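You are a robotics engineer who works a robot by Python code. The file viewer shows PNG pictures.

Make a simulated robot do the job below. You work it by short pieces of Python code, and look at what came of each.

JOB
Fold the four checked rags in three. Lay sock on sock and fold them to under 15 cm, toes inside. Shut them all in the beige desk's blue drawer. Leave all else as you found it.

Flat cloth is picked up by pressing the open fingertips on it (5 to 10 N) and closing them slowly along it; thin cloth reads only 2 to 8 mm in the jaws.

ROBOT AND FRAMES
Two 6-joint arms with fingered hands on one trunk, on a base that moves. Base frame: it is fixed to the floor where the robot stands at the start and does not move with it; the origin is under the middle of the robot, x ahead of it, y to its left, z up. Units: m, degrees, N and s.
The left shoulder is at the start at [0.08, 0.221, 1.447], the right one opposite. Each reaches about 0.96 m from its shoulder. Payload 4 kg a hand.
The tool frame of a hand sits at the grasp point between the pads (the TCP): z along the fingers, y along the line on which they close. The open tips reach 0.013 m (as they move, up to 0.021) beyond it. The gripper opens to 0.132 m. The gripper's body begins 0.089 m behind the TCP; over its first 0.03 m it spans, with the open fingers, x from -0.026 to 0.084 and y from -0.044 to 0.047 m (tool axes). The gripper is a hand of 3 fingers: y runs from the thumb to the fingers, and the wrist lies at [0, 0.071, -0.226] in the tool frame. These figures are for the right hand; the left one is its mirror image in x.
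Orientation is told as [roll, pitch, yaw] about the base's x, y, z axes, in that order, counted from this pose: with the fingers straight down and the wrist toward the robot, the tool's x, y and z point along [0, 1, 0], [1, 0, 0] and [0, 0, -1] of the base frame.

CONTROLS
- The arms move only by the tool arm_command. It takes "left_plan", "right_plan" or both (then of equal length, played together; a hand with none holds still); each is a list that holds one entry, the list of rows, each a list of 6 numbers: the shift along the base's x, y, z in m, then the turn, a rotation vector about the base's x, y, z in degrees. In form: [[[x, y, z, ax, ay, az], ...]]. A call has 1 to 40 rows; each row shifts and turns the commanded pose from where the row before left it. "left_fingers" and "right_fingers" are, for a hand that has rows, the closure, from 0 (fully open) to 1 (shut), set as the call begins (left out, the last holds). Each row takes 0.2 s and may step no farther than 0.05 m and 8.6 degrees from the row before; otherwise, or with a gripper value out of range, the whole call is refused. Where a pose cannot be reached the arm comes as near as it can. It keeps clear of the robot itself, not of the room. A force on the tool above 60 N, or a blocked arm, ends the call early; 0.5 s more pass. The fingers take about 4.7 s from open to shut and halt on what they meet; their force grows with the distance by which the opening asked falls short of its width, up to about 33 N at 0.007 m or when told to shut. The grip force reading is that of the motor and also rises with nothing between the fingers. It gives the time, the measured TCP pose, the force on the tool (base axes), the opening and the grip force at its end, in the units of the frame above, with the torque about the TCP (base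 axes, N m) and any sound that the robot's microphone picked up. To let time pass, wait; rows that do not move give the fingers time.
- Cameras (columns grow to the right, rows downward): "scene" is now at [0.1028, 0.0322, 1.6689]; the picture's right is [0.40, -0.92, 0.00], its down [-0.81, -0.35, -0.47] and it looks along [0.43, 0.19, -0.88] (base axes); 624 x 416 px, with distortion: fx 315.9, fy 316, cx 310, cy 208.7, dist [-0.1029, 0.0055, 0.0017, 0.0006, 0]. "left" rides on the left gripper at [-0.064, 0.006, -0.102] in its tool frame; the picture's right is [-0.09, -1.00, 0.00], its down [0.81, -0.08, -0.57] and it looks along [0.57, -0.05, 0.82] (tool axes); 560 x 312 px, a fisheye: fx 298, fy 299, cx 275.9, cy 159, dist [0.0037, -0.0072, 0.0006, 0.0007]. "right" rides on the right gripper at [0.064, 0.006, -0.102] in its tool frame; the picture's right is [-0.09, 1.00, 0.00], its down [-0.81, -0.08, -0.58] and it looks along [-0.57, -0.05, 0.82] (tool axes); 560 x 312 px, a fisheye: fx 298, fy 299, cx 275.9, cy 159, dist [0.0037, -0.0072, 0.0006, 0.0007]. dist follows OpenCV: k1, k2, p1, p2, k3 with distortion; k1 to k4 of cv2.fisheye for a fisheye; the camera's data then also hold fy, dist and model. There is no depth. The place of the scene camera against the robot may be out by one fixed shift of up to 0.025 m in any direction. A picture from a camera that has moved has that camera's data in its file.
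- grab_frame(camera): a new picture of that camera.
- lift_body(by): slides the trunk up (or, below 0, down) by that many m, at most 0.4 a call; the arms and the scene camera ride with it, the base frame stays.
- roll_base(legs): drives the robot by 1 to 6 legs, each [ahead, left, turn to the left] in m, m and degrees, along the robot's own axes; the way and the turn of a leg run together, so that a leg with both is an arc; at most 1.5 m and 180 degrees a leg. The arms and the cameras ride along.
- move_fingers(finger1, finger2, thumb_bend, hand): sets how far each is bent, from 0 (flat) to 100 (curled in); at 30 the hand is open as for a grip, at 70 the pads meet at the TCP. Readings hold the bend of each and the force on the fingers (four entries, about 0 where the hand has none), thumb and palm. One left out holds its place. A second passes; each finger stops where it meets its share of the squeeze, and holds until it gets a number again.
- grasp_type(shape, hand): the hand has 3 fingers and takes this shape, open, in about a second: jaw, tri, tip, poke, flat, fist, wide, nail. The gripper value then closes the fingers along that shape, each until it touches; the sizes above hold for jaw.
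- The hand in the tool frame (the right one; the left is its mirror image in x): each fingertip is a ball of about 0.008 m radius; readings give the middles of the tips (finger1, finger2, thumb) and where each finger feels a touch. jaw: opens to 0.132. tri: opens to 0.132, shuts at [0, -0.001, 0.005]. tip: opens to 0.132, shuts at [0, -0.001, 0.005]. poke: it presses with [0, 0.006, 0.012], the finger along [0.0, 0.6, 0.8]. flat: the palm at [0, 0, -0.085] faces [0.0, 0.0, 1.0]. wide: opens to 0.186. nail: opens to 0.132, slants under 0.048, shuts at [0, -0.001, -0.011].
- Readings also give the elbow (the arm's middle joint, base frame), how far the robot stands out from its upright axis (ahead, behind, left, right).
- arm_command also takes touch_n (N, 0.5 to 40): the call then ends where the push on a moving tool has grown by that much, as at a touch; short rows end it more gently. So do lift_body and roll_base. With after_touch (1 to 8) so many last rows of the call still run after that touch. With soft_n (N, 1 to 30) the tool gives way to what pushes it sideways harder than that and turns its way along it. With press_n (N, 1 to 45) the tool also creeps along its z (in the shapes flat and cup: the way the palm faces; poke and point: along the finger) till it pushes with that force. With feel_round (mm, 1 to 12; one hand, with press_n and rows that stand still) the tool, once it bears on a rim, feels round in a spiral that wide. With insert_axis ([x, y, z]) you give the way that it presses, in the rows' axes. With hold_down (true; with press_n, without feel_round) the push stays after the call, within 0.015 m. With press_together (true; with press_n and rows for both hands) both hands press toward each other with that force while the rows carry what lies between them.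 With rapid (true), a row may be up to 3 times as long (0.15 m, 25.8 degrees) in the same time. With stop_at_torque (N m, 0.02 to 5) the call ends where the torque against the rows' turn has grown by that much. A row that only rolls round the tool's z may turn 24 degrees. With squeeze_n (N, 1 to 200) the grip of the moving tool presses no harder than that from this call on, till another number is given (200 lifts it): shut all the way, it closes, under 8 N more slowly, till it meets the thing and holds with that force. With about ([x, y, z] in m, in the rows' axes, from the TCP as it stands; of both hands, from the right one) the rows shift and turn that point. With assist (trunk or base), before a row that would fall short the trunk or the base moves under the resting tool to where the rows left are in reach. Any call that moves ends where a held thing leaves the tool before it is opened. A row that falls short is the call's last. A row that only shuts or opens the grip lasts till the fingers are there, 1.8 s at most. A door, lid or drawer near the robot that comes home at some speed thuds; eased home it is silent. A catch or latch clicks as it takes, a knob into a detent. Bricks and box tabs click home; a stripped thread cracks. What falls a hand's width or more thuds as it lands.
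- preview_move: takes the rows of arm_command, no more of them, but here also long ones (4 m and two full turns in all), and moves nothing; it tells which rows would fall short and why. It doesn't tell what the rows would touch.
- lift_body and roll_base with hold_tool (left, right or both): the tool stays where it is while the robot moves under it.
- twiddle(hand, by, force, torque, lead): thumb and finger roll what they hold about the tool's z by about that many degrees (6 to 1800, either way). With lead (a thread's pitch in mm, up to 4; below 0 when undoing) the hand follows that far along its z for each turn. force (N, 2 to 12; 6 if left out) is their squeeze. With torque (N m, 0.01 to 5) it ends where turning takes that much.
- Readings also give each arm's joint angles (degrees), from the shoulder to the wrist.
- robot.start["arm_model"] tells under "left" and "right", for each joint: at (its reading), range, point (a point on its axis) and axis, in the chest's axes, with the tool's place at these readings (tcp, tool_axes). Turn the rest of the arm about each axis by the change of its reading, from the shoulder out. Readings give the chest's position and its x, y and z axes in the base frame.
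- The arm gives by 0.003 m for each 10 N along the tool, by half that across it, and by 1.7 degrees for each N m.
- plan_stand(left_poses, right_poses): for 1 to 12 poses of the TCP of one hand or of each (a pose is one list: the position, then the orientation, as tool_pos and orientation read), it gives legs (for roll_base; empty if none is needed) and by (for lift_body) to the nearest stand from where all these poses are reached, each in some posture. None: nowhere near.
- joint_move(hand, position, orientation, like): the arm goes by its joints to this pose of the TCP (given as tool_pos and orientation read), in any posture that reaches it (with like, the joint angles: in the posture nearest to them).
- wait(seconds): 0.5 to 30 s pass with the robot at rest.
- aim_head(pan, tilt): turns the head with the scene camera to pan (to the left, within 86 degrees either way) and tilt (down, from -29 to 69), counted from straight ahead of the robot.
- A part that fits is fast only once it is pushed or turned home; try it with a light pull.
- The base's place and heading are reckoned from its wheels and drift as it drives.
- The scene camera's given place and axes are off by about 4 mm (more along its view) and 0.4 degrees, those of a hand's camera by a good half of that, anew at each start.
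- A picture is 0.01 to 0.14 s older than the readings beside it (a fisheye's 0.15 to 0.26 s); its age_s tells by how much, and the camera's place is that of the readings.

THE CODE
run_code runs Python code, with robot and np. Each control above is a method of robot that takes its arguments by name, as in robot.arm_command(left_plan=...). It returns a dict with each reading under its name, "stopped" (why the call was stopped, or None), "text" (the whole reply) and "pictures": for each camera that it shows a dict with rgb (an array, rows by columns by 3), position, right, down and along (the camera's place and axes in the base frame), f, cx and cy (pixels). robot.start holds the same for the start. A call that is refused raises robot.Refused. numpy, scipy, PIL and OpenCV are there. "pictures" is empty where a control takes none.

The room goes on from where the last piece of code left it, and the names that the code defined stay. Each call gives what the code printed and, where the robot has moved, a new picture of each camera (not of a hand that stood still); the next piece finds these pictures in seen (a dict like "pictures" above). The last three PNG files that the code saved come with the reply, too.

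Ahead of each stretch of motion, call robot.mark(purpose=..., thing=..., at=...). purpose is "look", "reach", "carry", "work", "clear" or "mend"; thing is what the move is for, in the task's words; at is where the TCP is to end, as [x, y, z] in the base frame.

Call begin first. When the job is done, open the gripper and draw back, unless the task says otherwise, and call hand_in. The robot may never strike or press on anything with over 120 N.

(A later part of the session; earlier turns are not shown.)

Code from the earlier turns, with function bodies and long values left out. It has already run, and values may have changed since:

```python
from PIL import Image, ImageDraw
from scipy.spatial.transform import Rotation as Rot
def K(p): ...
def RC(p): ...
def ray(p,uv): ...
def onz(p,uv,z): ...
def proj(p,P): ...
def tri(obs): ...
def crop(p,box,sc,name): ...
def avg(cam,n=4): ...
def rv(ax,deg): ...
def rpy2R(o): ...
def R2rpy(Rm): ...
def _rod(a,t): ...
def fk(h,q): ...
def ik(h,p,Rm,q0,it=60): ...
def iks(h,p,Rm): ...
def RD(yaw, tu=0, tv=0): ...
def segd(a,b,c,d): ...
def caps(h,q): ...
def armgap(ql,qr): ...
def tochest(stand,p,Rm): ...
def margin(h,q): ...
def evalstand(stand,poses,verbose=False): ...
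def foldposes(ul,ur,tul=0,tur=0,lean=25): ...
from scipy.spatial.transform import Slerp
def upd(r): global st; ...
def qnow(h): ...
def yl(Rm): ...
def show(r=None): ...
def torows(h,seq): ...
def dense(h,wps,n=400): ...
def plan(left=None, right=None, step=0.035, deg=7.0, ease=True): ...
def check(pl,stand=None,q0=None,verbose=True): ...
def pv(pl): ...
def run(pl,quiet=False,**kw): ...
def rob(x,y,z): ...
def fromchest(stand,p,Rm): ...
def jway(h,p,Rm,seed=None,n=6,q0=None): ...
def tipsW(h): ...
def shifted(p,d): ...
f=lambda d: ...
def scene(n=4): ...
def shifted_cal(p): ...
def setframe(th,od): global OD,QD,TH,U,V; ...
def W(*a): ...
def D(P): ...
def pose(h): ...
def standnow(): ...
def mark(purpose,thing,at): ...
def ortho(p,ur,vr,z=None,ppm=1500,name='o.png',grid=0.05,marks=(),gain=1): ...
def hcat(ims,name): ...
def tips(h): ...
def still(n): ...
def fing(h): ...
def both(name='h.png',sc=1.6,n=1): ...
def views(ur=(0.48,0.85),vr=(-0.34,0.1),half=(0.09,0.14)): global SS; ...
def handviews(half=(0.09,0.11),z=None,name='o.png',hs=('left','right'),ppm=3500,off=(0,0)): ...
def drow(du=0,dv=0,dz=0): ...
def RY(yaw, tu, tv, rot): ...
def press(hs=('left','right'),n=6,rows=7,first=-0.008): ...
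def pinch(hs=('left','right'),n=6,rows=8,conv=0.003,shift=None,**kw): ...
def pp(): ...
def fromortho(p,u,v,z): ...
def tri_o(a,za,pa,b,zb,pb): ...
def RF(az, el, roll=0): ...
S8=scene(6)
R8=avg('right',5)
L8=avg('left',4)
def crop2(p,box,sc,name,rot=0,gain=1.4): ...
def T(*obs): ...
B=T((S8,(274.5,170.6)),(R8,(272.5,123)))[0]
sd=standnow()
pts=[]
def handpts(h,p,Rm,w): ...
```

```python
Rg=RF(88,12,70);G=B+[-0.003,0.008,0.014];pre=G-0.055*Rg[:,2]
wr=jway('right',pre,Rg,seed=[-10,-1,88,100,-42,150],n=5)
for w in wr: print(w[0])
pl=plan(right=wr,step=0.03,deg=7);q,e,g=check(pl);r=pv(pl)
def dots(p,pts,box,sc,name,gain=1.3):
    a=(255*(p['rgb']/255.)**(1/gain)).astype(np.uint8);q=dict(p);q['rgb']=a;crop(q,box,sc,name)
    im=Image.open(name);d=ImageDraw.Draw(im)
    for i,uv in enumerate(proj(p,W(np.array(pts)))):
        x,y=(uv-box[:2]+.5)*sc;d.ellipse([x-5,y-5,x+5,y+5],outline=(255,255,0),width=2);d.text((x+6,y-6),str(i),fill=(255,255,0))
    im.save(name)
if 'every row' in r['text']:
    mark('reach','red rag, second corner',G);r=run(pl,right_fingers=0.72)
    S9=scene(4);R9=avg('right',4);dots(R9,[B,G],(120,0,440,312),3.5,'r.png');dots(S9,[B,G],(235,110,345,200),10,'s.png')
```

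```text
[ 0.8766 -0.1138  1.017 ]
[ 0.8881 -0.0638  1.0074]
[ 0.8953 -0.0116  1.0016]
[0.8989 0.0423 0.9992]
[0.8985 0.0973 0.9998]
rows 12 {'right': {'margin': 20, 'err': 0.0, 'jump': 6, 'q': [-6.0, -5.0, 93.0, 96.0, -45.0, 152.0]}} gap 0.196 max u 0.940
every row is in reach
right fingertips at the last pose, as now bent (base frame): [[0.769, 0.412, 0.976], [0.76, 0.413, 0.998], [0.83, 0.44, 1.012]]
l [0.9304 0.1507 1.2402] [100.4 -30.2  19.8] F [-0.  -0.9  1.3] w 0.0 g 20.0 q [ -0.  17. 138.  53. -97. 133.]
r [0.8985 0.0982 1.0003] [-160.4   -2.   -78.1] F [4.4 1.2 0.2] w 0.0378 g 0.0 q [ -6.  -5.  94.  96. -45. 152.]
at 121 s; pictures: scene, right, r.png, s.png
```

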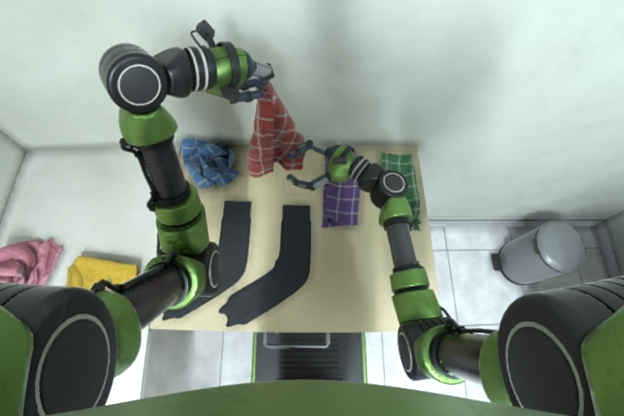

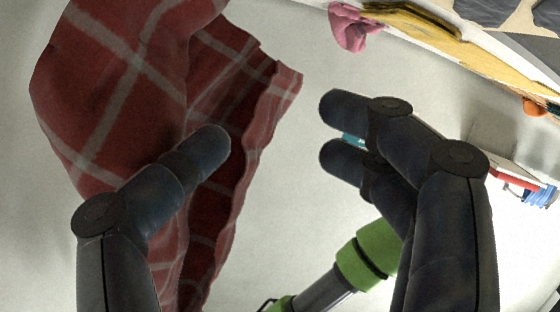

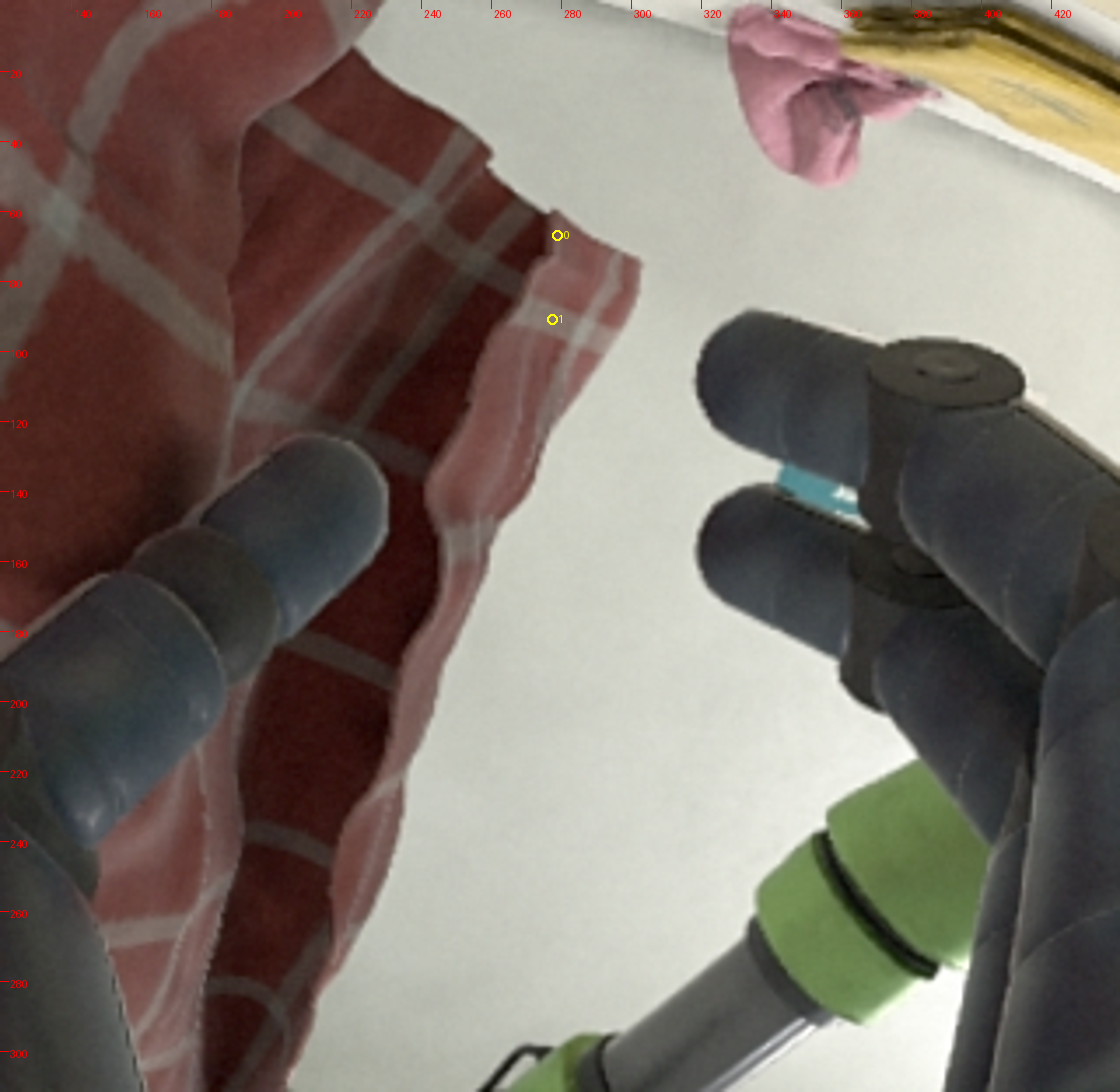

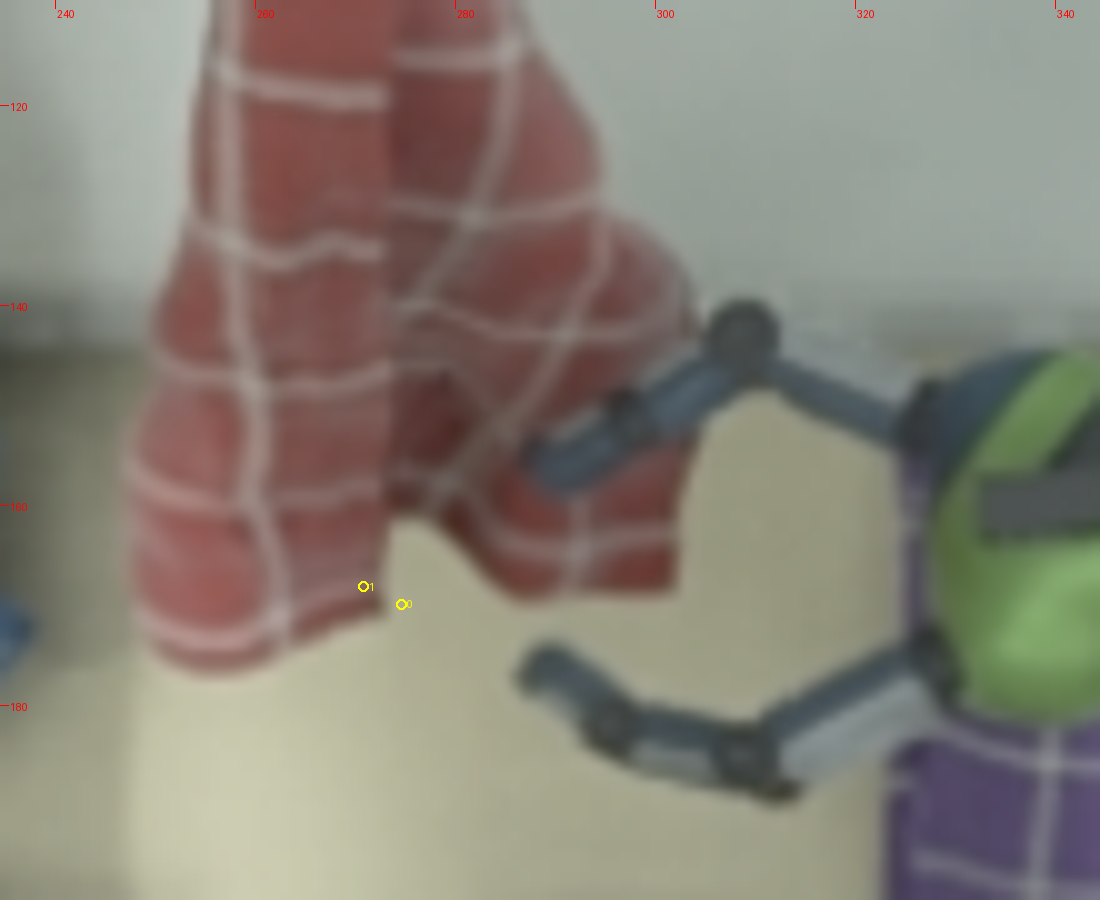

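```python
B,e=T((S9,(273,171)),(R9,(277,59)));print(B,e)
G=B+[-0.002,0.010,0.014]
pl=plan(right=[(G,Rg)],step=0.015);r=run(pl)
r=upd(robot.arm_command(right_plan=still(8),right_fingers=1,squeeze_n=20));show(r)
S9=scene(3);crop2(S9,(235,110,345,200),10,'s.png')
```

```text
[0.9041 0.1477 0.9703] [0.0013, 0.0013]
l [0.9305 0.1509 1.2402] [100.4 -30.2  19.8] F [ 0.2 -0.9  1.4] w 0.0 g 20.3 q [ -0.  17. 138.  53. -97. 133.]
r [0.9017 0.1575 0.9843] [-160.4   -2.1  -78. ] F [4.1 1.4 0.2] w 0.0378 g 0.0 q [-15.  -2.  88. 102. -36. 145.]
l [0.9305 0.1509 1.2402] [100.4 -30.2  19.8] F [ 0.1 -0.8  1.4] w 0.0 g 19.7 q [ -0.  17. 138.  53. -97. 133.]
r [0.9018 0.1575 0.9841] [-160.4   -2.1  -78. ] F [4.2 1.1 0.4] w 0.0 g 20.0 q [-15.  -2.  88. 102. -36. 145.]
at 128 s; pictures: scene, right, s.png
```

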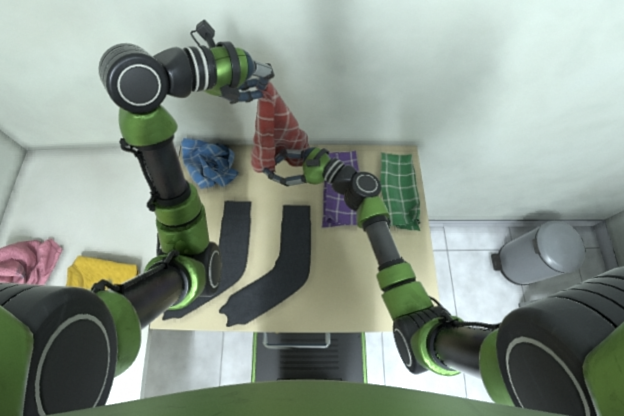

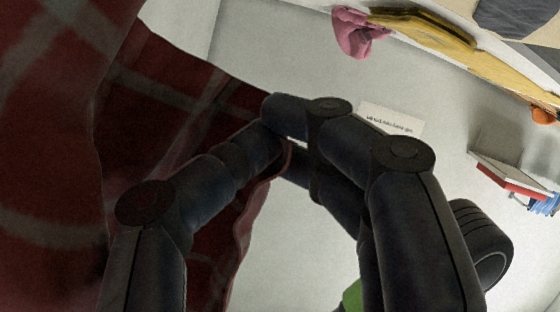

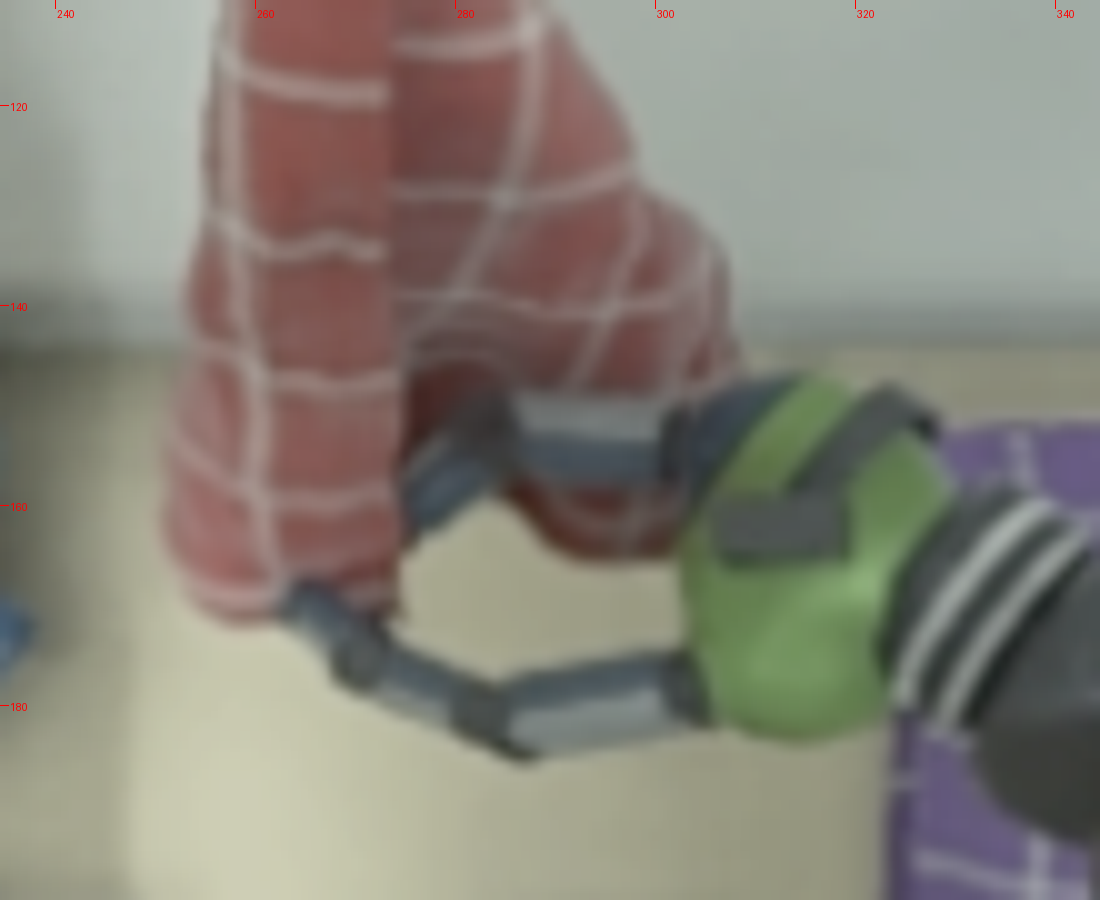

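```python
pl0,Rl0=pose('left');pr0,Rr0=pose('right')
Lw=[];Rw=[];Rl1=RD(110,-12,10);Rr1=RD(-140,-5,-25)
c0=(pl0+pr0)/2;c1=np.array([0.86,0.065,1.10]);d0=(pl0-pr0)/np.linalg.norm(pl0-pr0);d1=np.array([0,1.,0])
sl=Slerp([0,1],Rot.from_matrix([Rl0,Rl1]));sr=Slerp([0,1],Rot.from_matrix([Rr0,Rr1]))
for t in(0.25,0.5,0.75,1):
    d=d0*np.cos(t*np.pi/2)+d1*np.sin(t*np.pi/2);d/=np.linalg.norm(d);c=c0+(c1-c0)*t+[0,0,0.025*np.sin(t*np.pi)];hl=0.124 if t<1 else 0.126
    Lw.append((c+hl*d,sl(t).as_matrix()));Rw.append((c-hl*d,sr(t).as_matrix()))
pl=plan(left=Lw,right=Rw,step=0.025,deg=5);q,e,g=check(pl);r=pv(pl)
if 'every row' in r['text']:
    mark('work','red rag, spread it',Lw[-1][0]);r=run(pl);robot.wait(seconds=0.5);S9=scene(4);crop2(S9,(215,90,405,230),7,'s.png');both()
```

```text
rows 13 {'left': {'margin': 8, 'err': 0.0002, 'jump': 3, 'q': [2.0, 2.0, 136.0, 48.0, -102.0, 132.0]}, 'right': {'margin': 8, 'err': 0.0002, 'jump': 9, 'q': [6.0, -0.0, 134.0, 47.0, -89.0, 161.0]}} gap 0.193 max u 0.954
every row is in reach
left fingertips at the last pose, as now bent (base frame): [[0.736, 0.504, 1.096], [0.718, 0.489, 1.093], [0.733, 0.489, 1.098]]
right fingertips at the last pose, as now bent (base frame): [[0.829, 0.254, 1.091], [0.807, 0.264, 1.097], [0.822, 0.266, 1.098]]
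l [0.8597 0.191  1.1   ] [110.1 -12.1  10. ] F [-0.  -0.6  1.4] w 0.0 g 19.9 q [   2.    2.  136.   48. -102.  132.]
r [ 0.8605 -0.0607  1.1005] [-140.1   -4.9  -24.9] F [1.3 0.9 0. ] w 0.0 g 20.5 q [  6.  -0. 134.  47. -89. 161.]
at 133 s; pictures: scene, right, left, s.png, h.png
```

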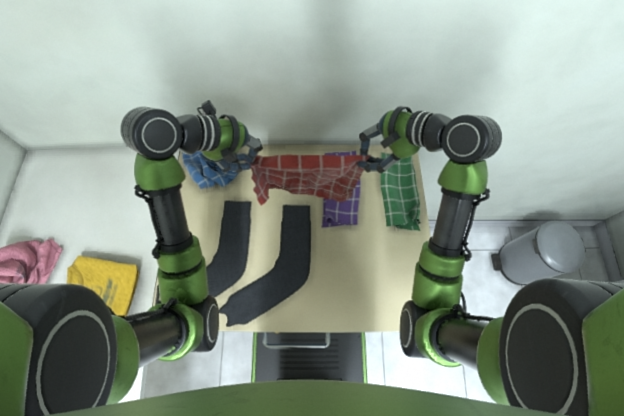

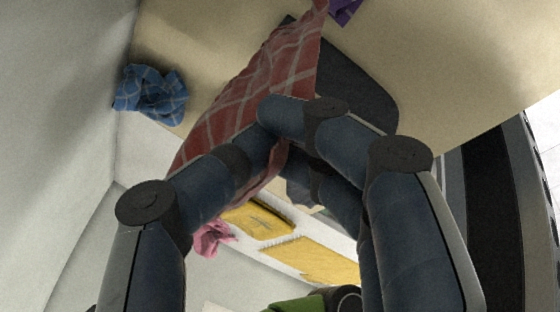

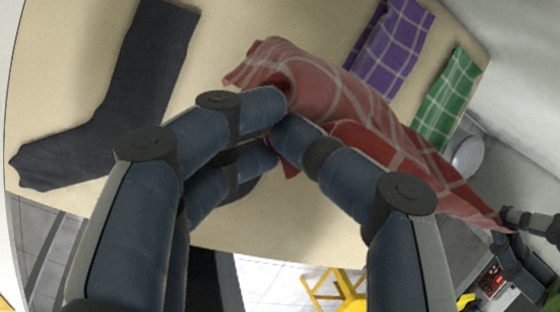

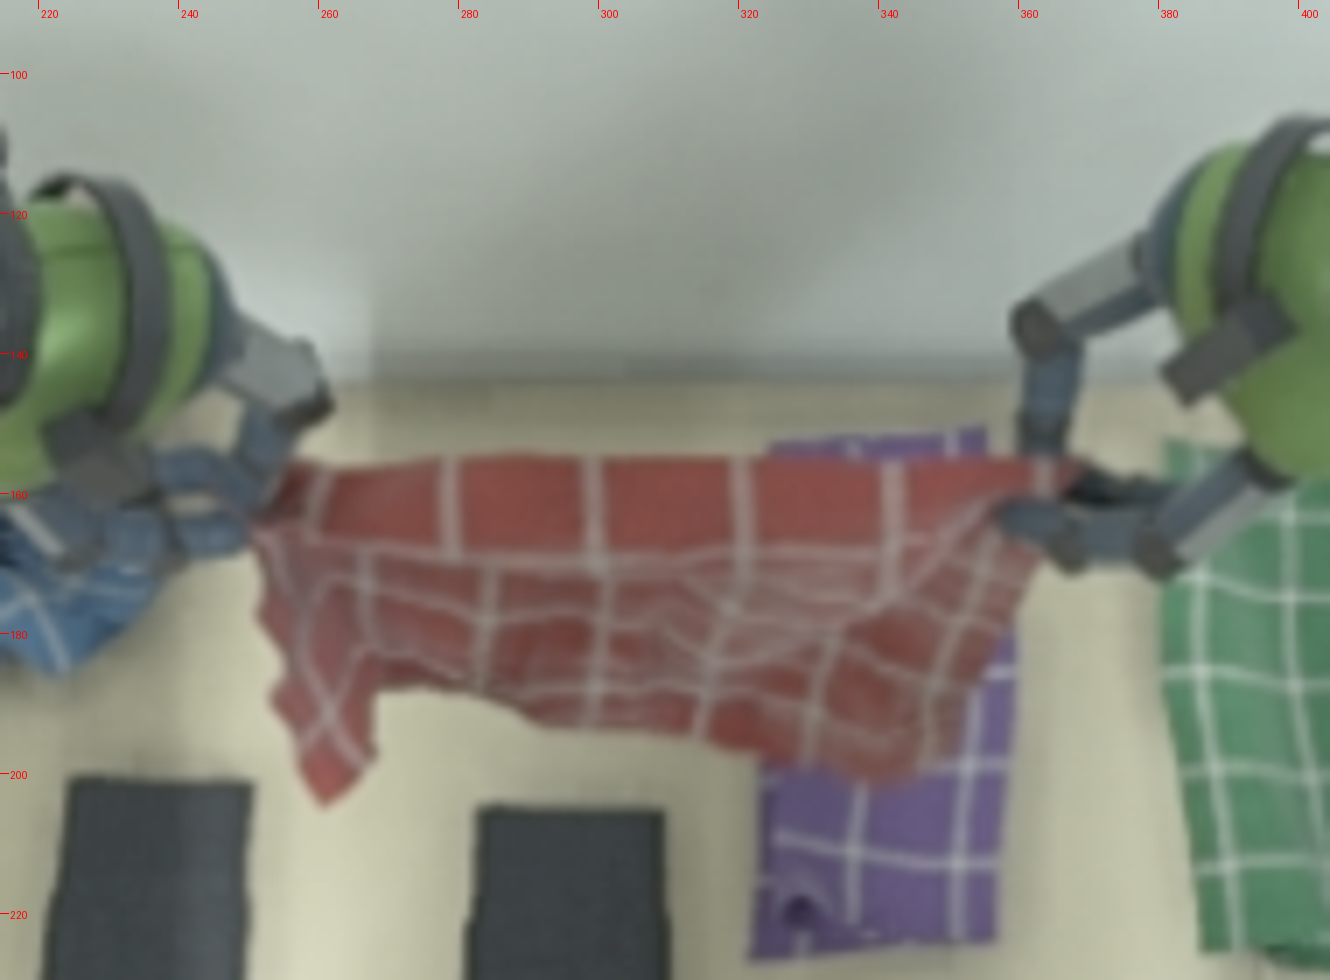

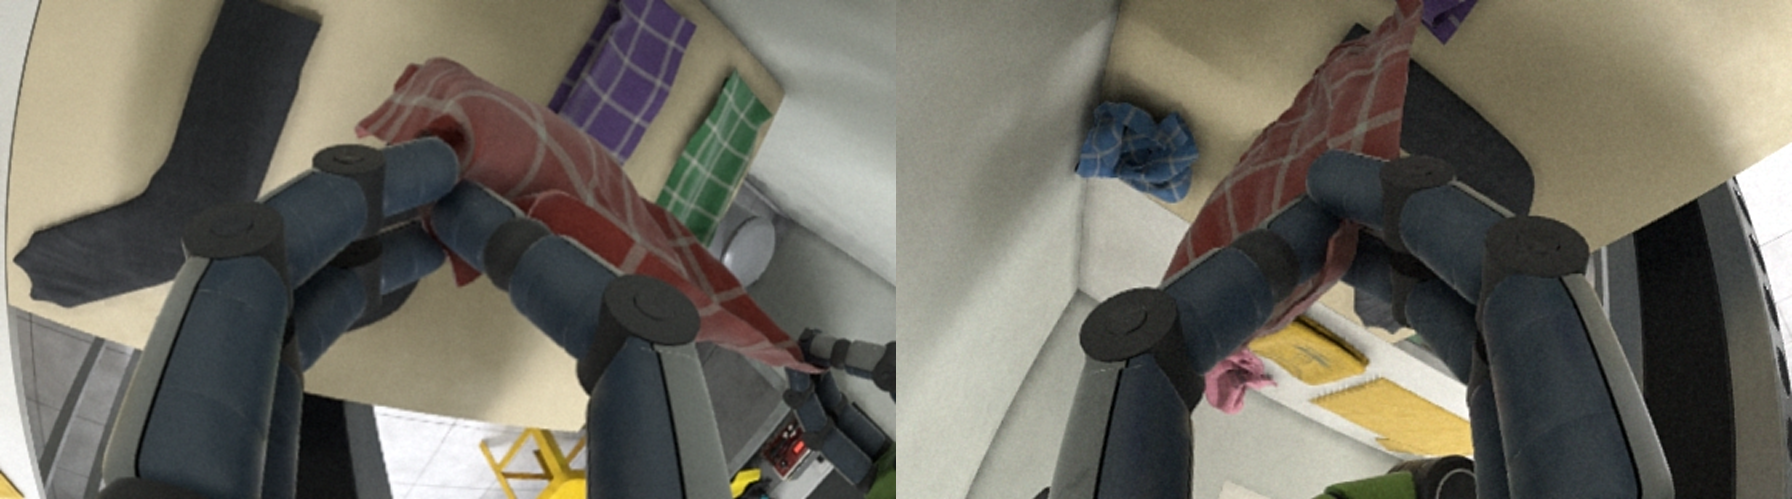

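```python
mark('carry','red rag',(0.66,0.007,1.10))
r=upd(robot.roll_base(legs=[[-0.177,0,0],[-0.02,-0.184,0]]));show(r);print(standnow())
r=upd(robot.aim_head(pan=0,tilt=60))
S10=scene();ortho(S10,(0.45,1.2),(-0.38,0.62),z=0.801);both()
```

```text
l [0.6609 0.0044 1.1005] [109.9 -12.1   9.9] F [-0.1 -0.7  0.7] w 0.0 g 19.8 q [   2.    2.  136.   48. -102.  132.]
r [ 0.6607 -0.2472  1.1003] [-140.2   -4.8  -24.8] F [1.8 0.8 0.3] w 0.0 g 19.8 q [  6.  -0. 134.  47. -90. 161.]
(0.2017223998809404, -0.12480665056109291, -0.2678709692599326, 1.4472)
at 140 s; pictures: scene, right, left, o.png, h.png
```

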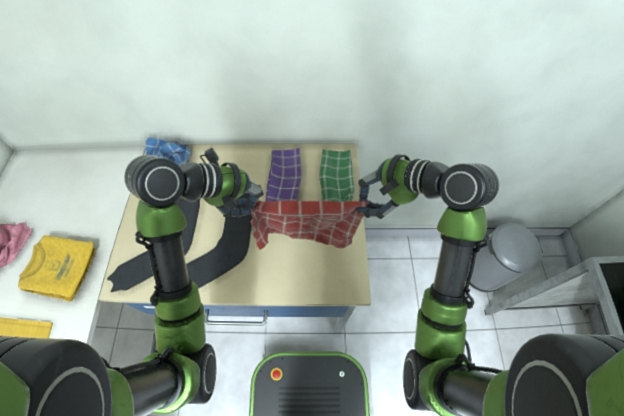

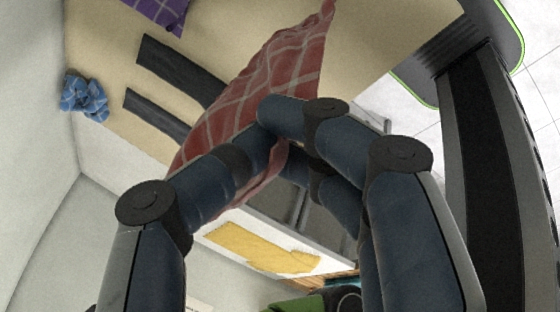

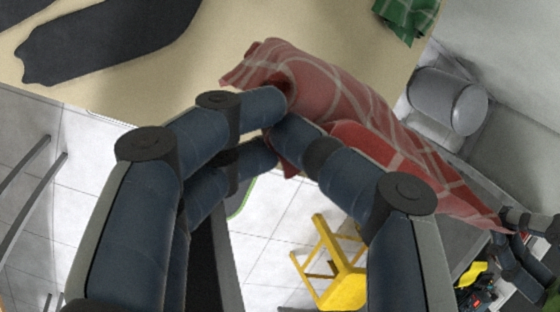

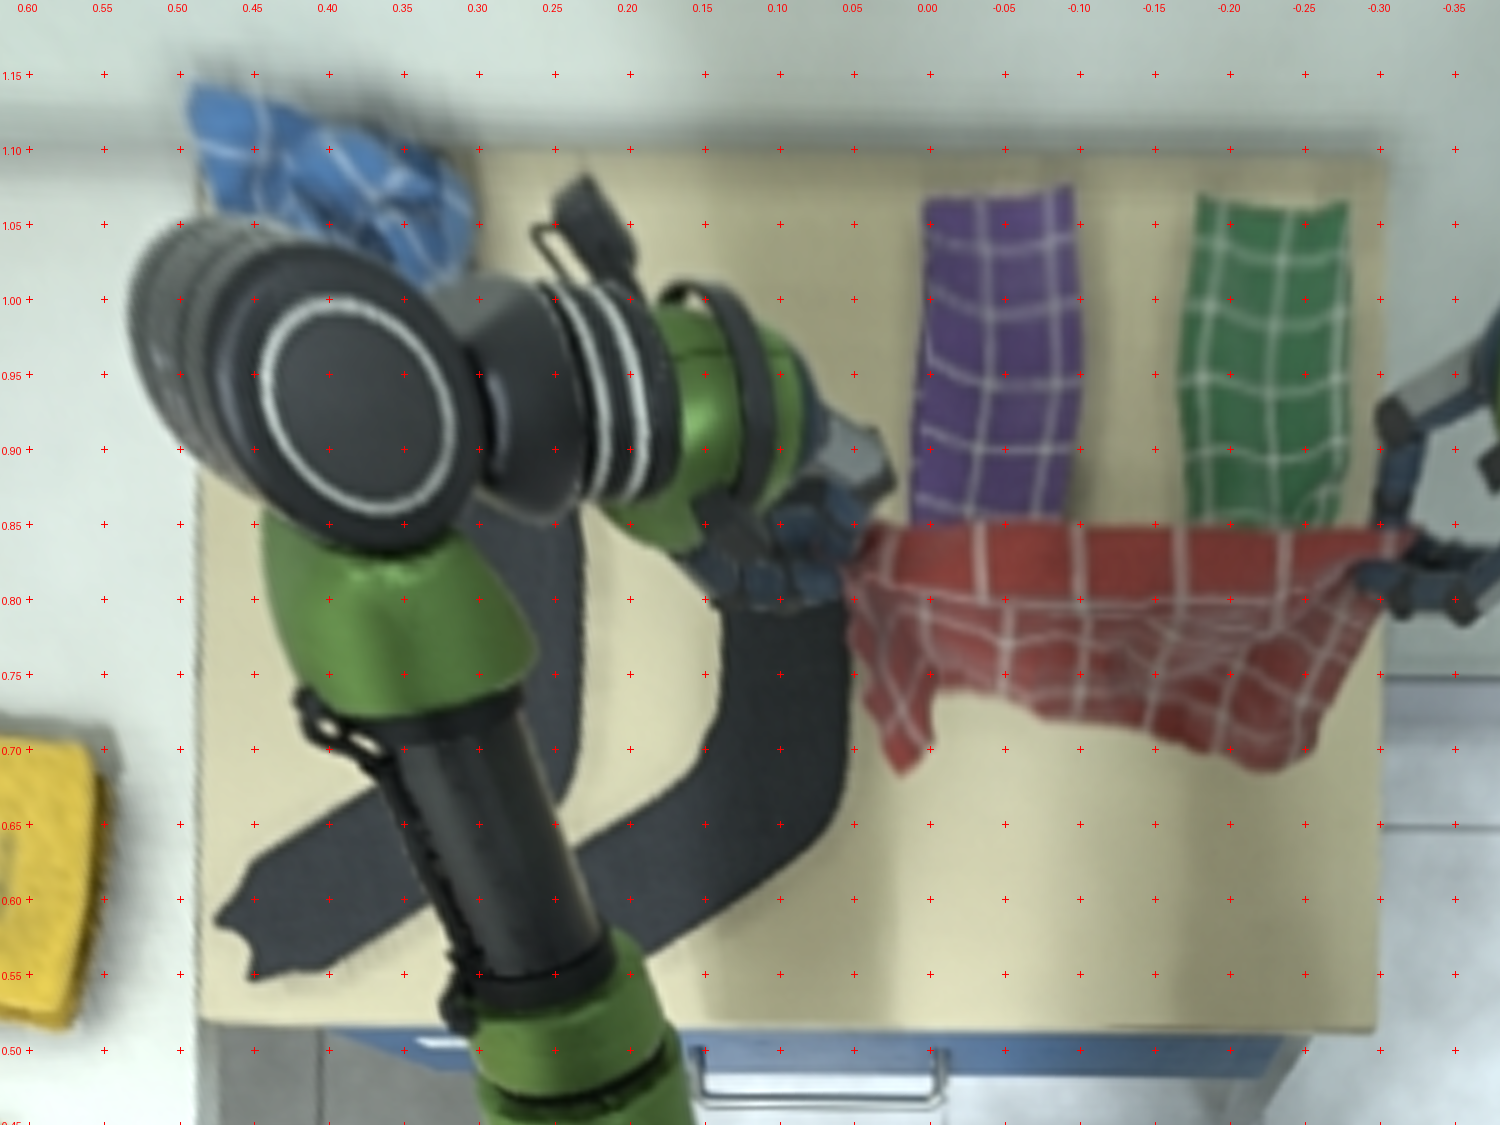

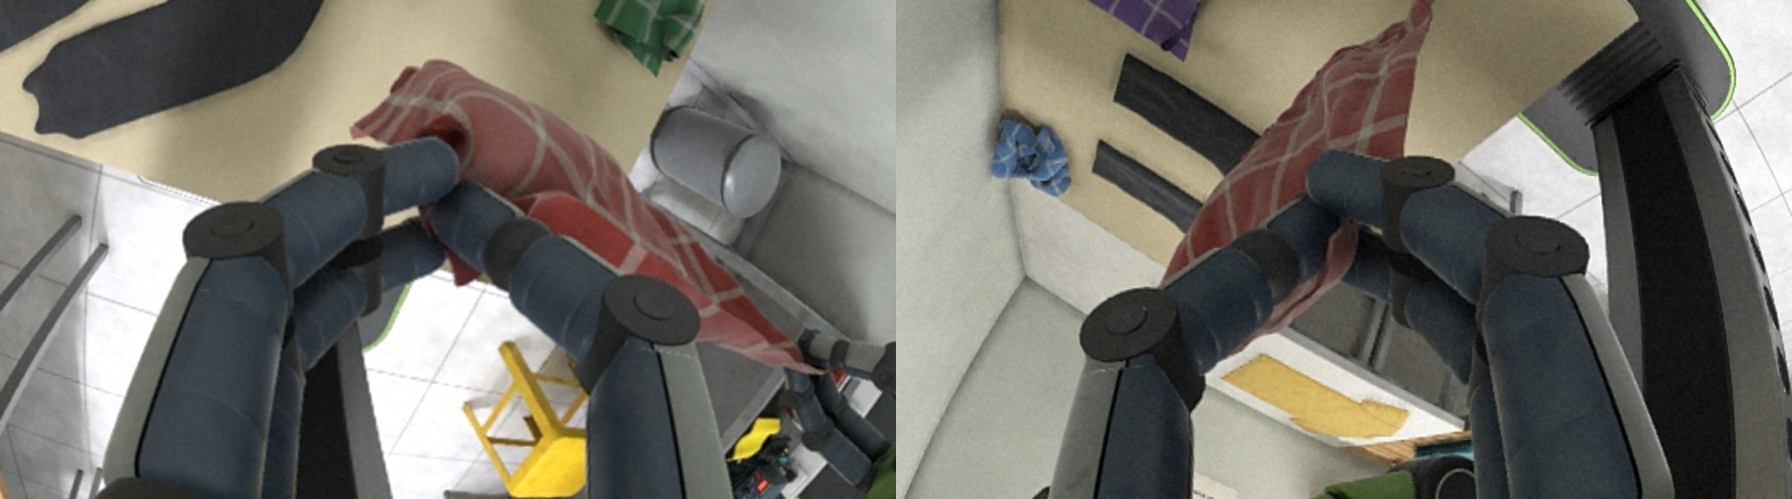

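```python
def laypath(u0=0.52):
    L=[((0.58,0.006,1.085),RD(120,-8,10)),((u0,0.006,1.035),RD(125,-5,8)),((u0+0.05,0.006,0.985),RD(120,-3,6)),((0.68,0.006,0.895),RD(110,0,3)),((0.765,0.006,0.828),RD(100,0,0))]
    Rr=[((0.58,-0.247,1.085),RD(-135,-3,-20)),((u0,-0.247,1.035),RD(-132,0,-15)),((u0+0.05,-0.247,0.985),RD(-135,0,-15)),((0.68,-0.247,0.895),RD(-142,-10,-15)),((0.775,-0.247,0.828),RD(-148,-20,-12))]
    return L,Rr
for u0 in(0.5,0.53):
    L,Rr=laypath(u0);pl=plan(left=L,right=Rr,step=0.022,deg=5);check(pl)
pv(pl)
```

```text
rows 25 {'left': {'margin': 0, 'err': 0.0391, 'jump': 6, 'q': [-2.0, 14.0, 75.0, 39.0, -82.0, 99.0]}, 'right': {'margin': 0, 'err': 0.0165, 'jump': 5, 'q': [-4.0, -2.0, 88.0, 46.0, -34.0, 127.0]}} gap 0.186 max u 0.849
rows 23 {'left': {'margin': 0, 'err': 0.0128, 'jump': 6, 'q': [-2.0, 14.0, 75.0, 39.0, -82.0, 99.0]}, 'right': {'margin': 1, 'err': 0.0001, 'jump': 5, 'q': [-4.0, -2.0, 88.0, 46.0, -34.0, 127.0]}} gap 0.186 max u 0.849
left hand would fall short: row 5, 6 (row 5: joint 3 at its end (1 is at the shoulder); short by 0.012 m and 1.0 degrees; another posture of the arm reaches the last pose; with assist the robot looks for a place from which the rows are in reach)
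left fingertips at the last pose, as now bent (base frame): [[0.716, 0.296, 0.823], [0.695, 0.284, 0.823], [0.711, 0.282, 0.824]]
right fingertips at the last pose, as now bent (base frame): [[0.818, 0.048, 0.823], [0.799, 0.062, 0.821], [0.812, 0.06, 0.826]]
at 140 s; pictures: scene
```

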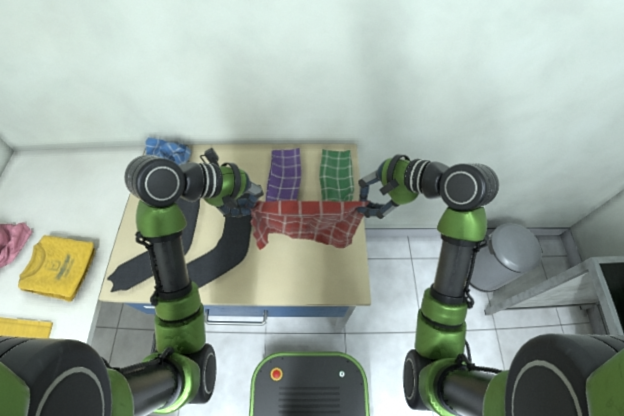

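```python
sd=standnow()
for u0,z in((0.49,1.02),(0.51,1.03)):
  for yaw in(120,135):
    o=[]
    for tu in(5,15,25):
        for tv in(0,15):
            q,e=ik('left',*tochest(sd,(u0,0.006,z),RD(yaw,tu,tv)),qnow('left'));o.append((tu,tv,q.round().astype(int).tolist() if e<1e-3 else None))
    print(u0,yaw,o)
```

```text
0.49 120 [(5, 0, [-9, -23, 147, 31, -100, 143]), (5, 15, [8, -25, 144, 51, -100, 134]), (15, 0, [-7, -16, 142, 35, -110, 149]), (15, 15, [7, -18, 139, 53, -108, 143]), (25, 0, None), (25, 15, [5, -12, 133, 56, -115, 150])]
0.49 135 [(5, 0, None), (5, 15, [6, -27, 146, 43, -92, 146]), (15, 0, [-10, -17, 144, 25, -105, 160]), (15, 15, [5, -20, 142, 44, -102, 154]), (25, 0, [-9, -11, 138, 28, -114, 165]), (25, 15, [4, -13, 136, 46, -111, 160])]
0.51 120 [(5, 0, [-8, -18, 145, 32, -103, 144]), (5, 15, [7, -20, 143, 52, -101, 137]), (15, 0, [-6, -11, 140, 36, -112, 150]), (15, 15, [6, -14, 137, 54, -110, 145]), (25, 0, None), (25, 15, None)]
0.51 135 [(5, 0, None), (5, 15, [5, -23, 145, 43, -94, 149]), (15, 0, [-10, -13, 142, 25, -107, 161]), (15, 15, [4, -15, 140, 44, -104, 156]), (25, 0, None), (25, 15, [3, -9, 134, 47, -112, 162])]
at 140 s; pictures: none, as the robot has not moved
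```

```python
way=[(0.57,1.085,3,12),(0.492,1.045,15,12),(0.505,1.012,15,12),(0.57,0.965,8,8),(0.68,0.885,2,4),(0.765,0.83,0,0)]
L=[((u,0.006,z),RD(y,tu,tv)) for (u,z,tu,tv),y in zip(way,(120,125,125,120,110,100))]
Rr=[((u+du,-0.247,z),RD(y,tu2,tv2)) for (u,z,tu,tv),(y,tu2,tv2,du) in zip(way,((-135,5,-18,0),(-128,15,-14,0),(-128,15,-14,0),(-135,5,-15,0.003),(-142,-8,-15,0.007),(-148,-20,-12,0.012)))]
pl=plan(left=L,right=Rr,step=0.024,deg=5);check(pl);r=pv(pl)
if 'every row' in r['text']:
    mark('work','red rag, lay it flat',L[-1][0]);r=run(pl);both();S10=scene();ortho(S10,(0.45,0.9),(-0.36,0.14),z=0.802,ppm=2400)
```

```text
rows 24 {'left': {'margin': 2, 'err': 0.0001, 'jump': 6, 'q': [-2.0, 14.0, 76.0, 39.0, -82.0, 100.0]}, 'right': {'margin': 2, 'err': 0.0001, 'jump': 6, 'q': [-4.0, -2.0, 88.0, 45.0, -34.0, 127.0]}} gap 0.186 max u 0.849
every row is in reach
left fingertips at the last pose, as now bent (base frame): [[0.716, 0.296, 0.825], [0.695, 0.284, 0.825], [0.711, 0.281, 0.826]]
right fingertips at the last pose, as now bent (base frame): [[0.82, 0.048, 0.825], [0.801, 0.062, 0.823], [0.814, 0.06, 0.828]]
l [0.7642 0.006  0.8304] [100.    0.1   0. ] F [-0.1 -1.7  0.2] w 0.0 g 20.1 q [ -2.  14.  76.  39. -82. 100.]
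r [ 0.7764 -0.247   0.8299] [-147.9  -19.7  -12.1] F [0.1 1.6 0.2] w 0.0 g 19.8 q [ -3.  -2.  88.  45. -35. 127.]
at 145 s; pictures: scene, right, left, h.png, o.png
```

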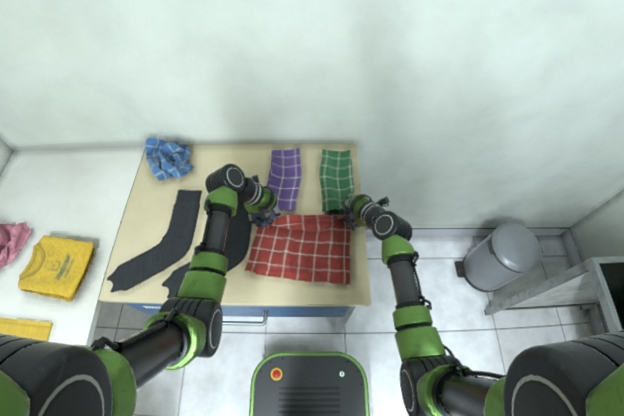

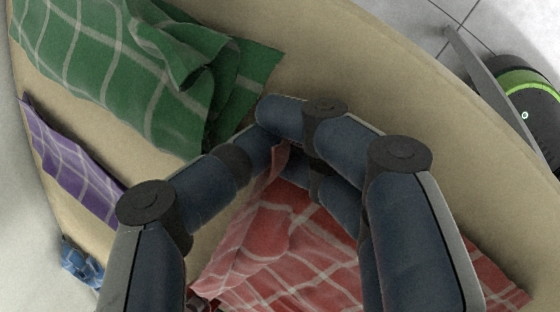

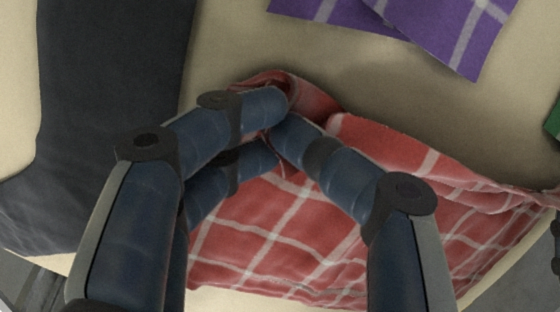

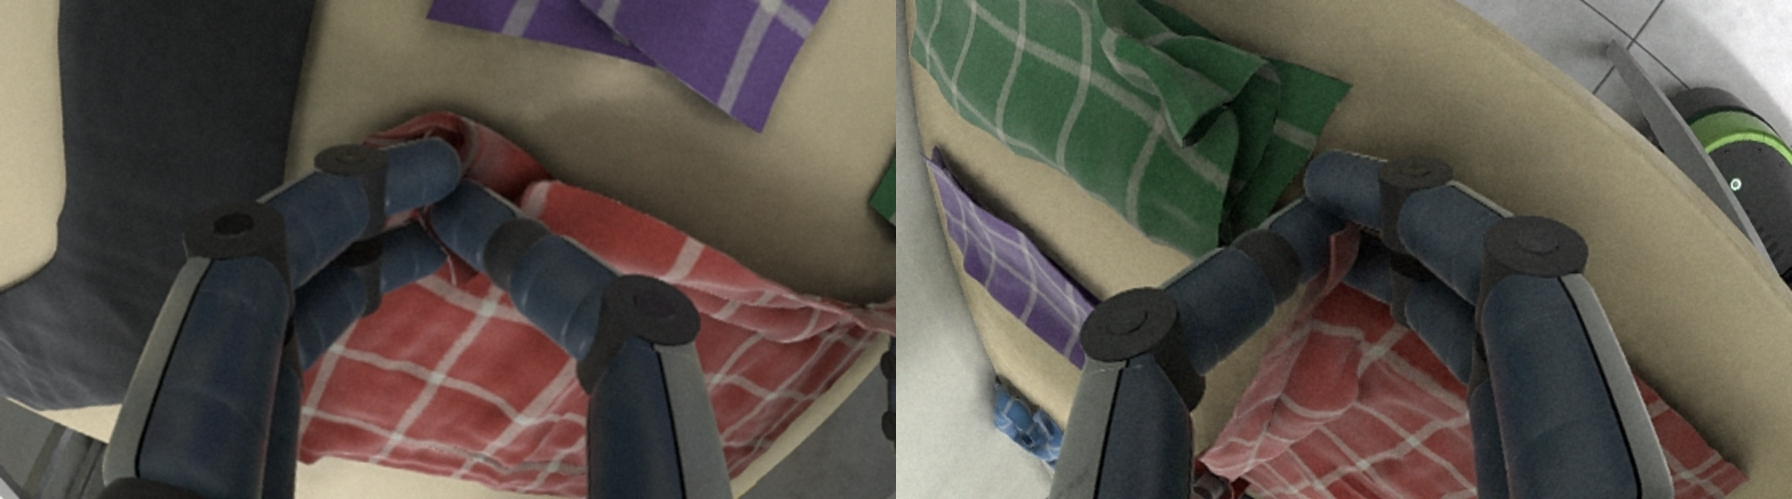

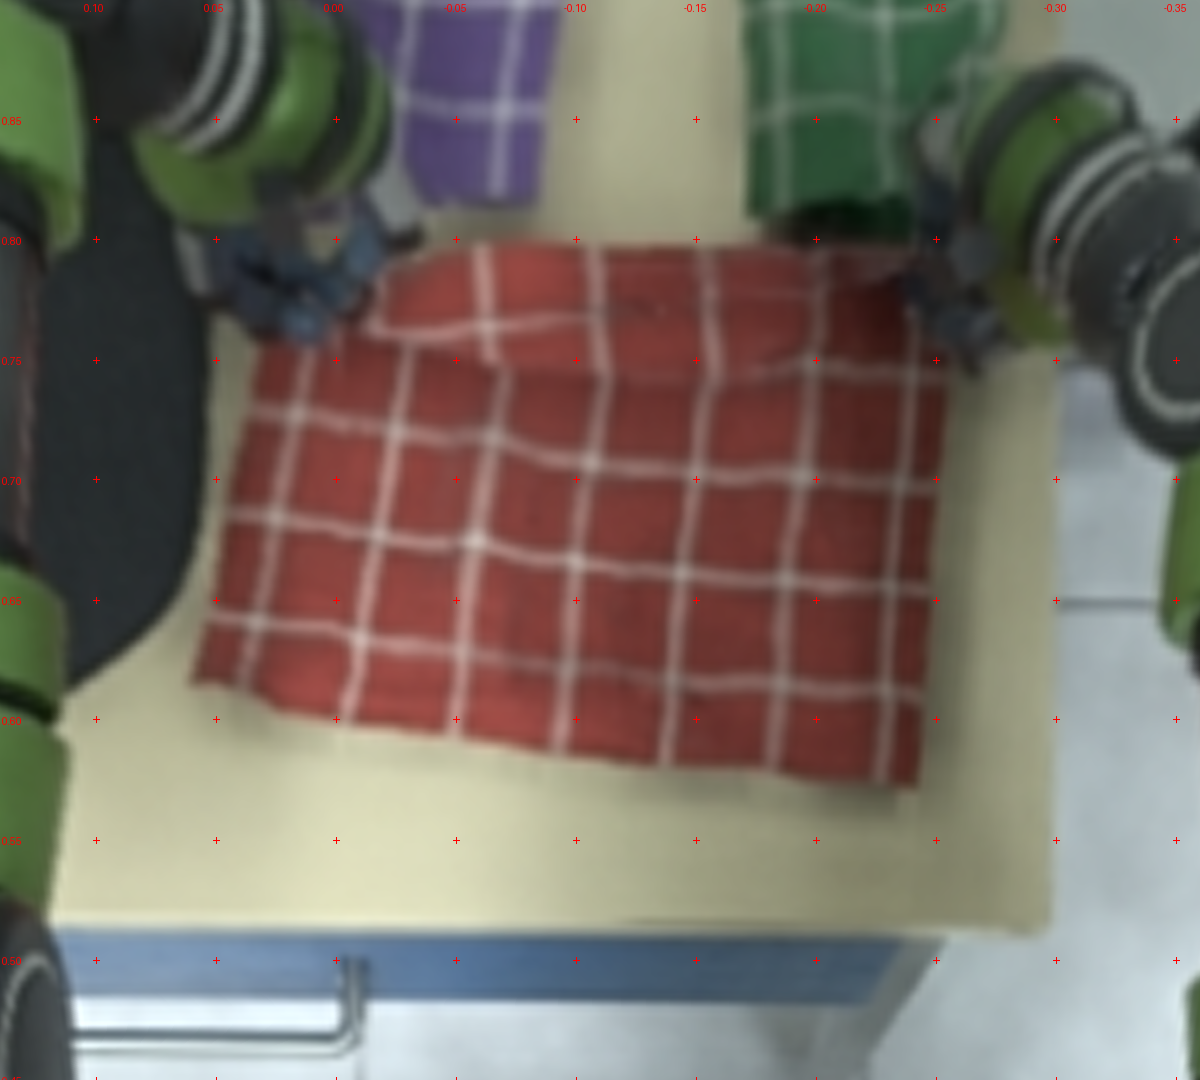

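```python
pl=plan(left=[((0.79,0.008,0.858),RD(98,6,0)),((0.822,0.012,0.856),RD(95,10,0))],right=[((0.787,-0.244,0.838),RD(-148,-25,-12)),((0.80,-0.240,0.832),RD(-148,-30,-12))],step=0.012,deg=4);check(pl);r=pv(pl)
if 'every row' in r['text']:
    mark('work','red rag, lay its far edge',(0.822,0.012,0.856));r=run(pl);both();S10=scene();ortho(S10,(0.45,0.9),(-0.36,0.14),z=0.802,ppm=2400)
```

```text
rows 7 {'left': {'margin': 26, 'err': 0.0001, 'jump': 7, 'q': [-1.0, 33.0, 50.0, 40.0, -89.0, 97.0]}, 'right': {'margin': 45, 'err': 0.0002, 'jump': 5, 'q': [-6.0, -2.0, 84.0, 61.0, -22.0, 109.0]}} gap 0.187 max u 0.924
every row is in reach
left fingertips at the last pose, as now bent (base frame): [[0.767, 0.322, 0.849], [0.746, 0.311, 0.853], [0.761, 0.308, 0.852]]
right fingertips at the last pose, as now bent (base frame): [[0.84, 0.063, 0.829], [0.822, 0.078, 0.824], [0.833, 0.075, 0.832]]
l [0.8232 0.0115 0.8554] [94.9 10.1  0.1] F [-0.5 -1.5 -0.3] w 0.0 g 19.9 q [ -1.  33.  50.  40. -89.  97.]
r [ 0.8007 -0.2401  0.8318] [-148.1  -30.4  -12. ] F [ 0.3  1.2 -0.1] w 0.0 g 19.7 q [ -6.  -2.  84.  62. -22. 108.]
at 148 s; pictures: scene, right, left, h.png, o.png
```

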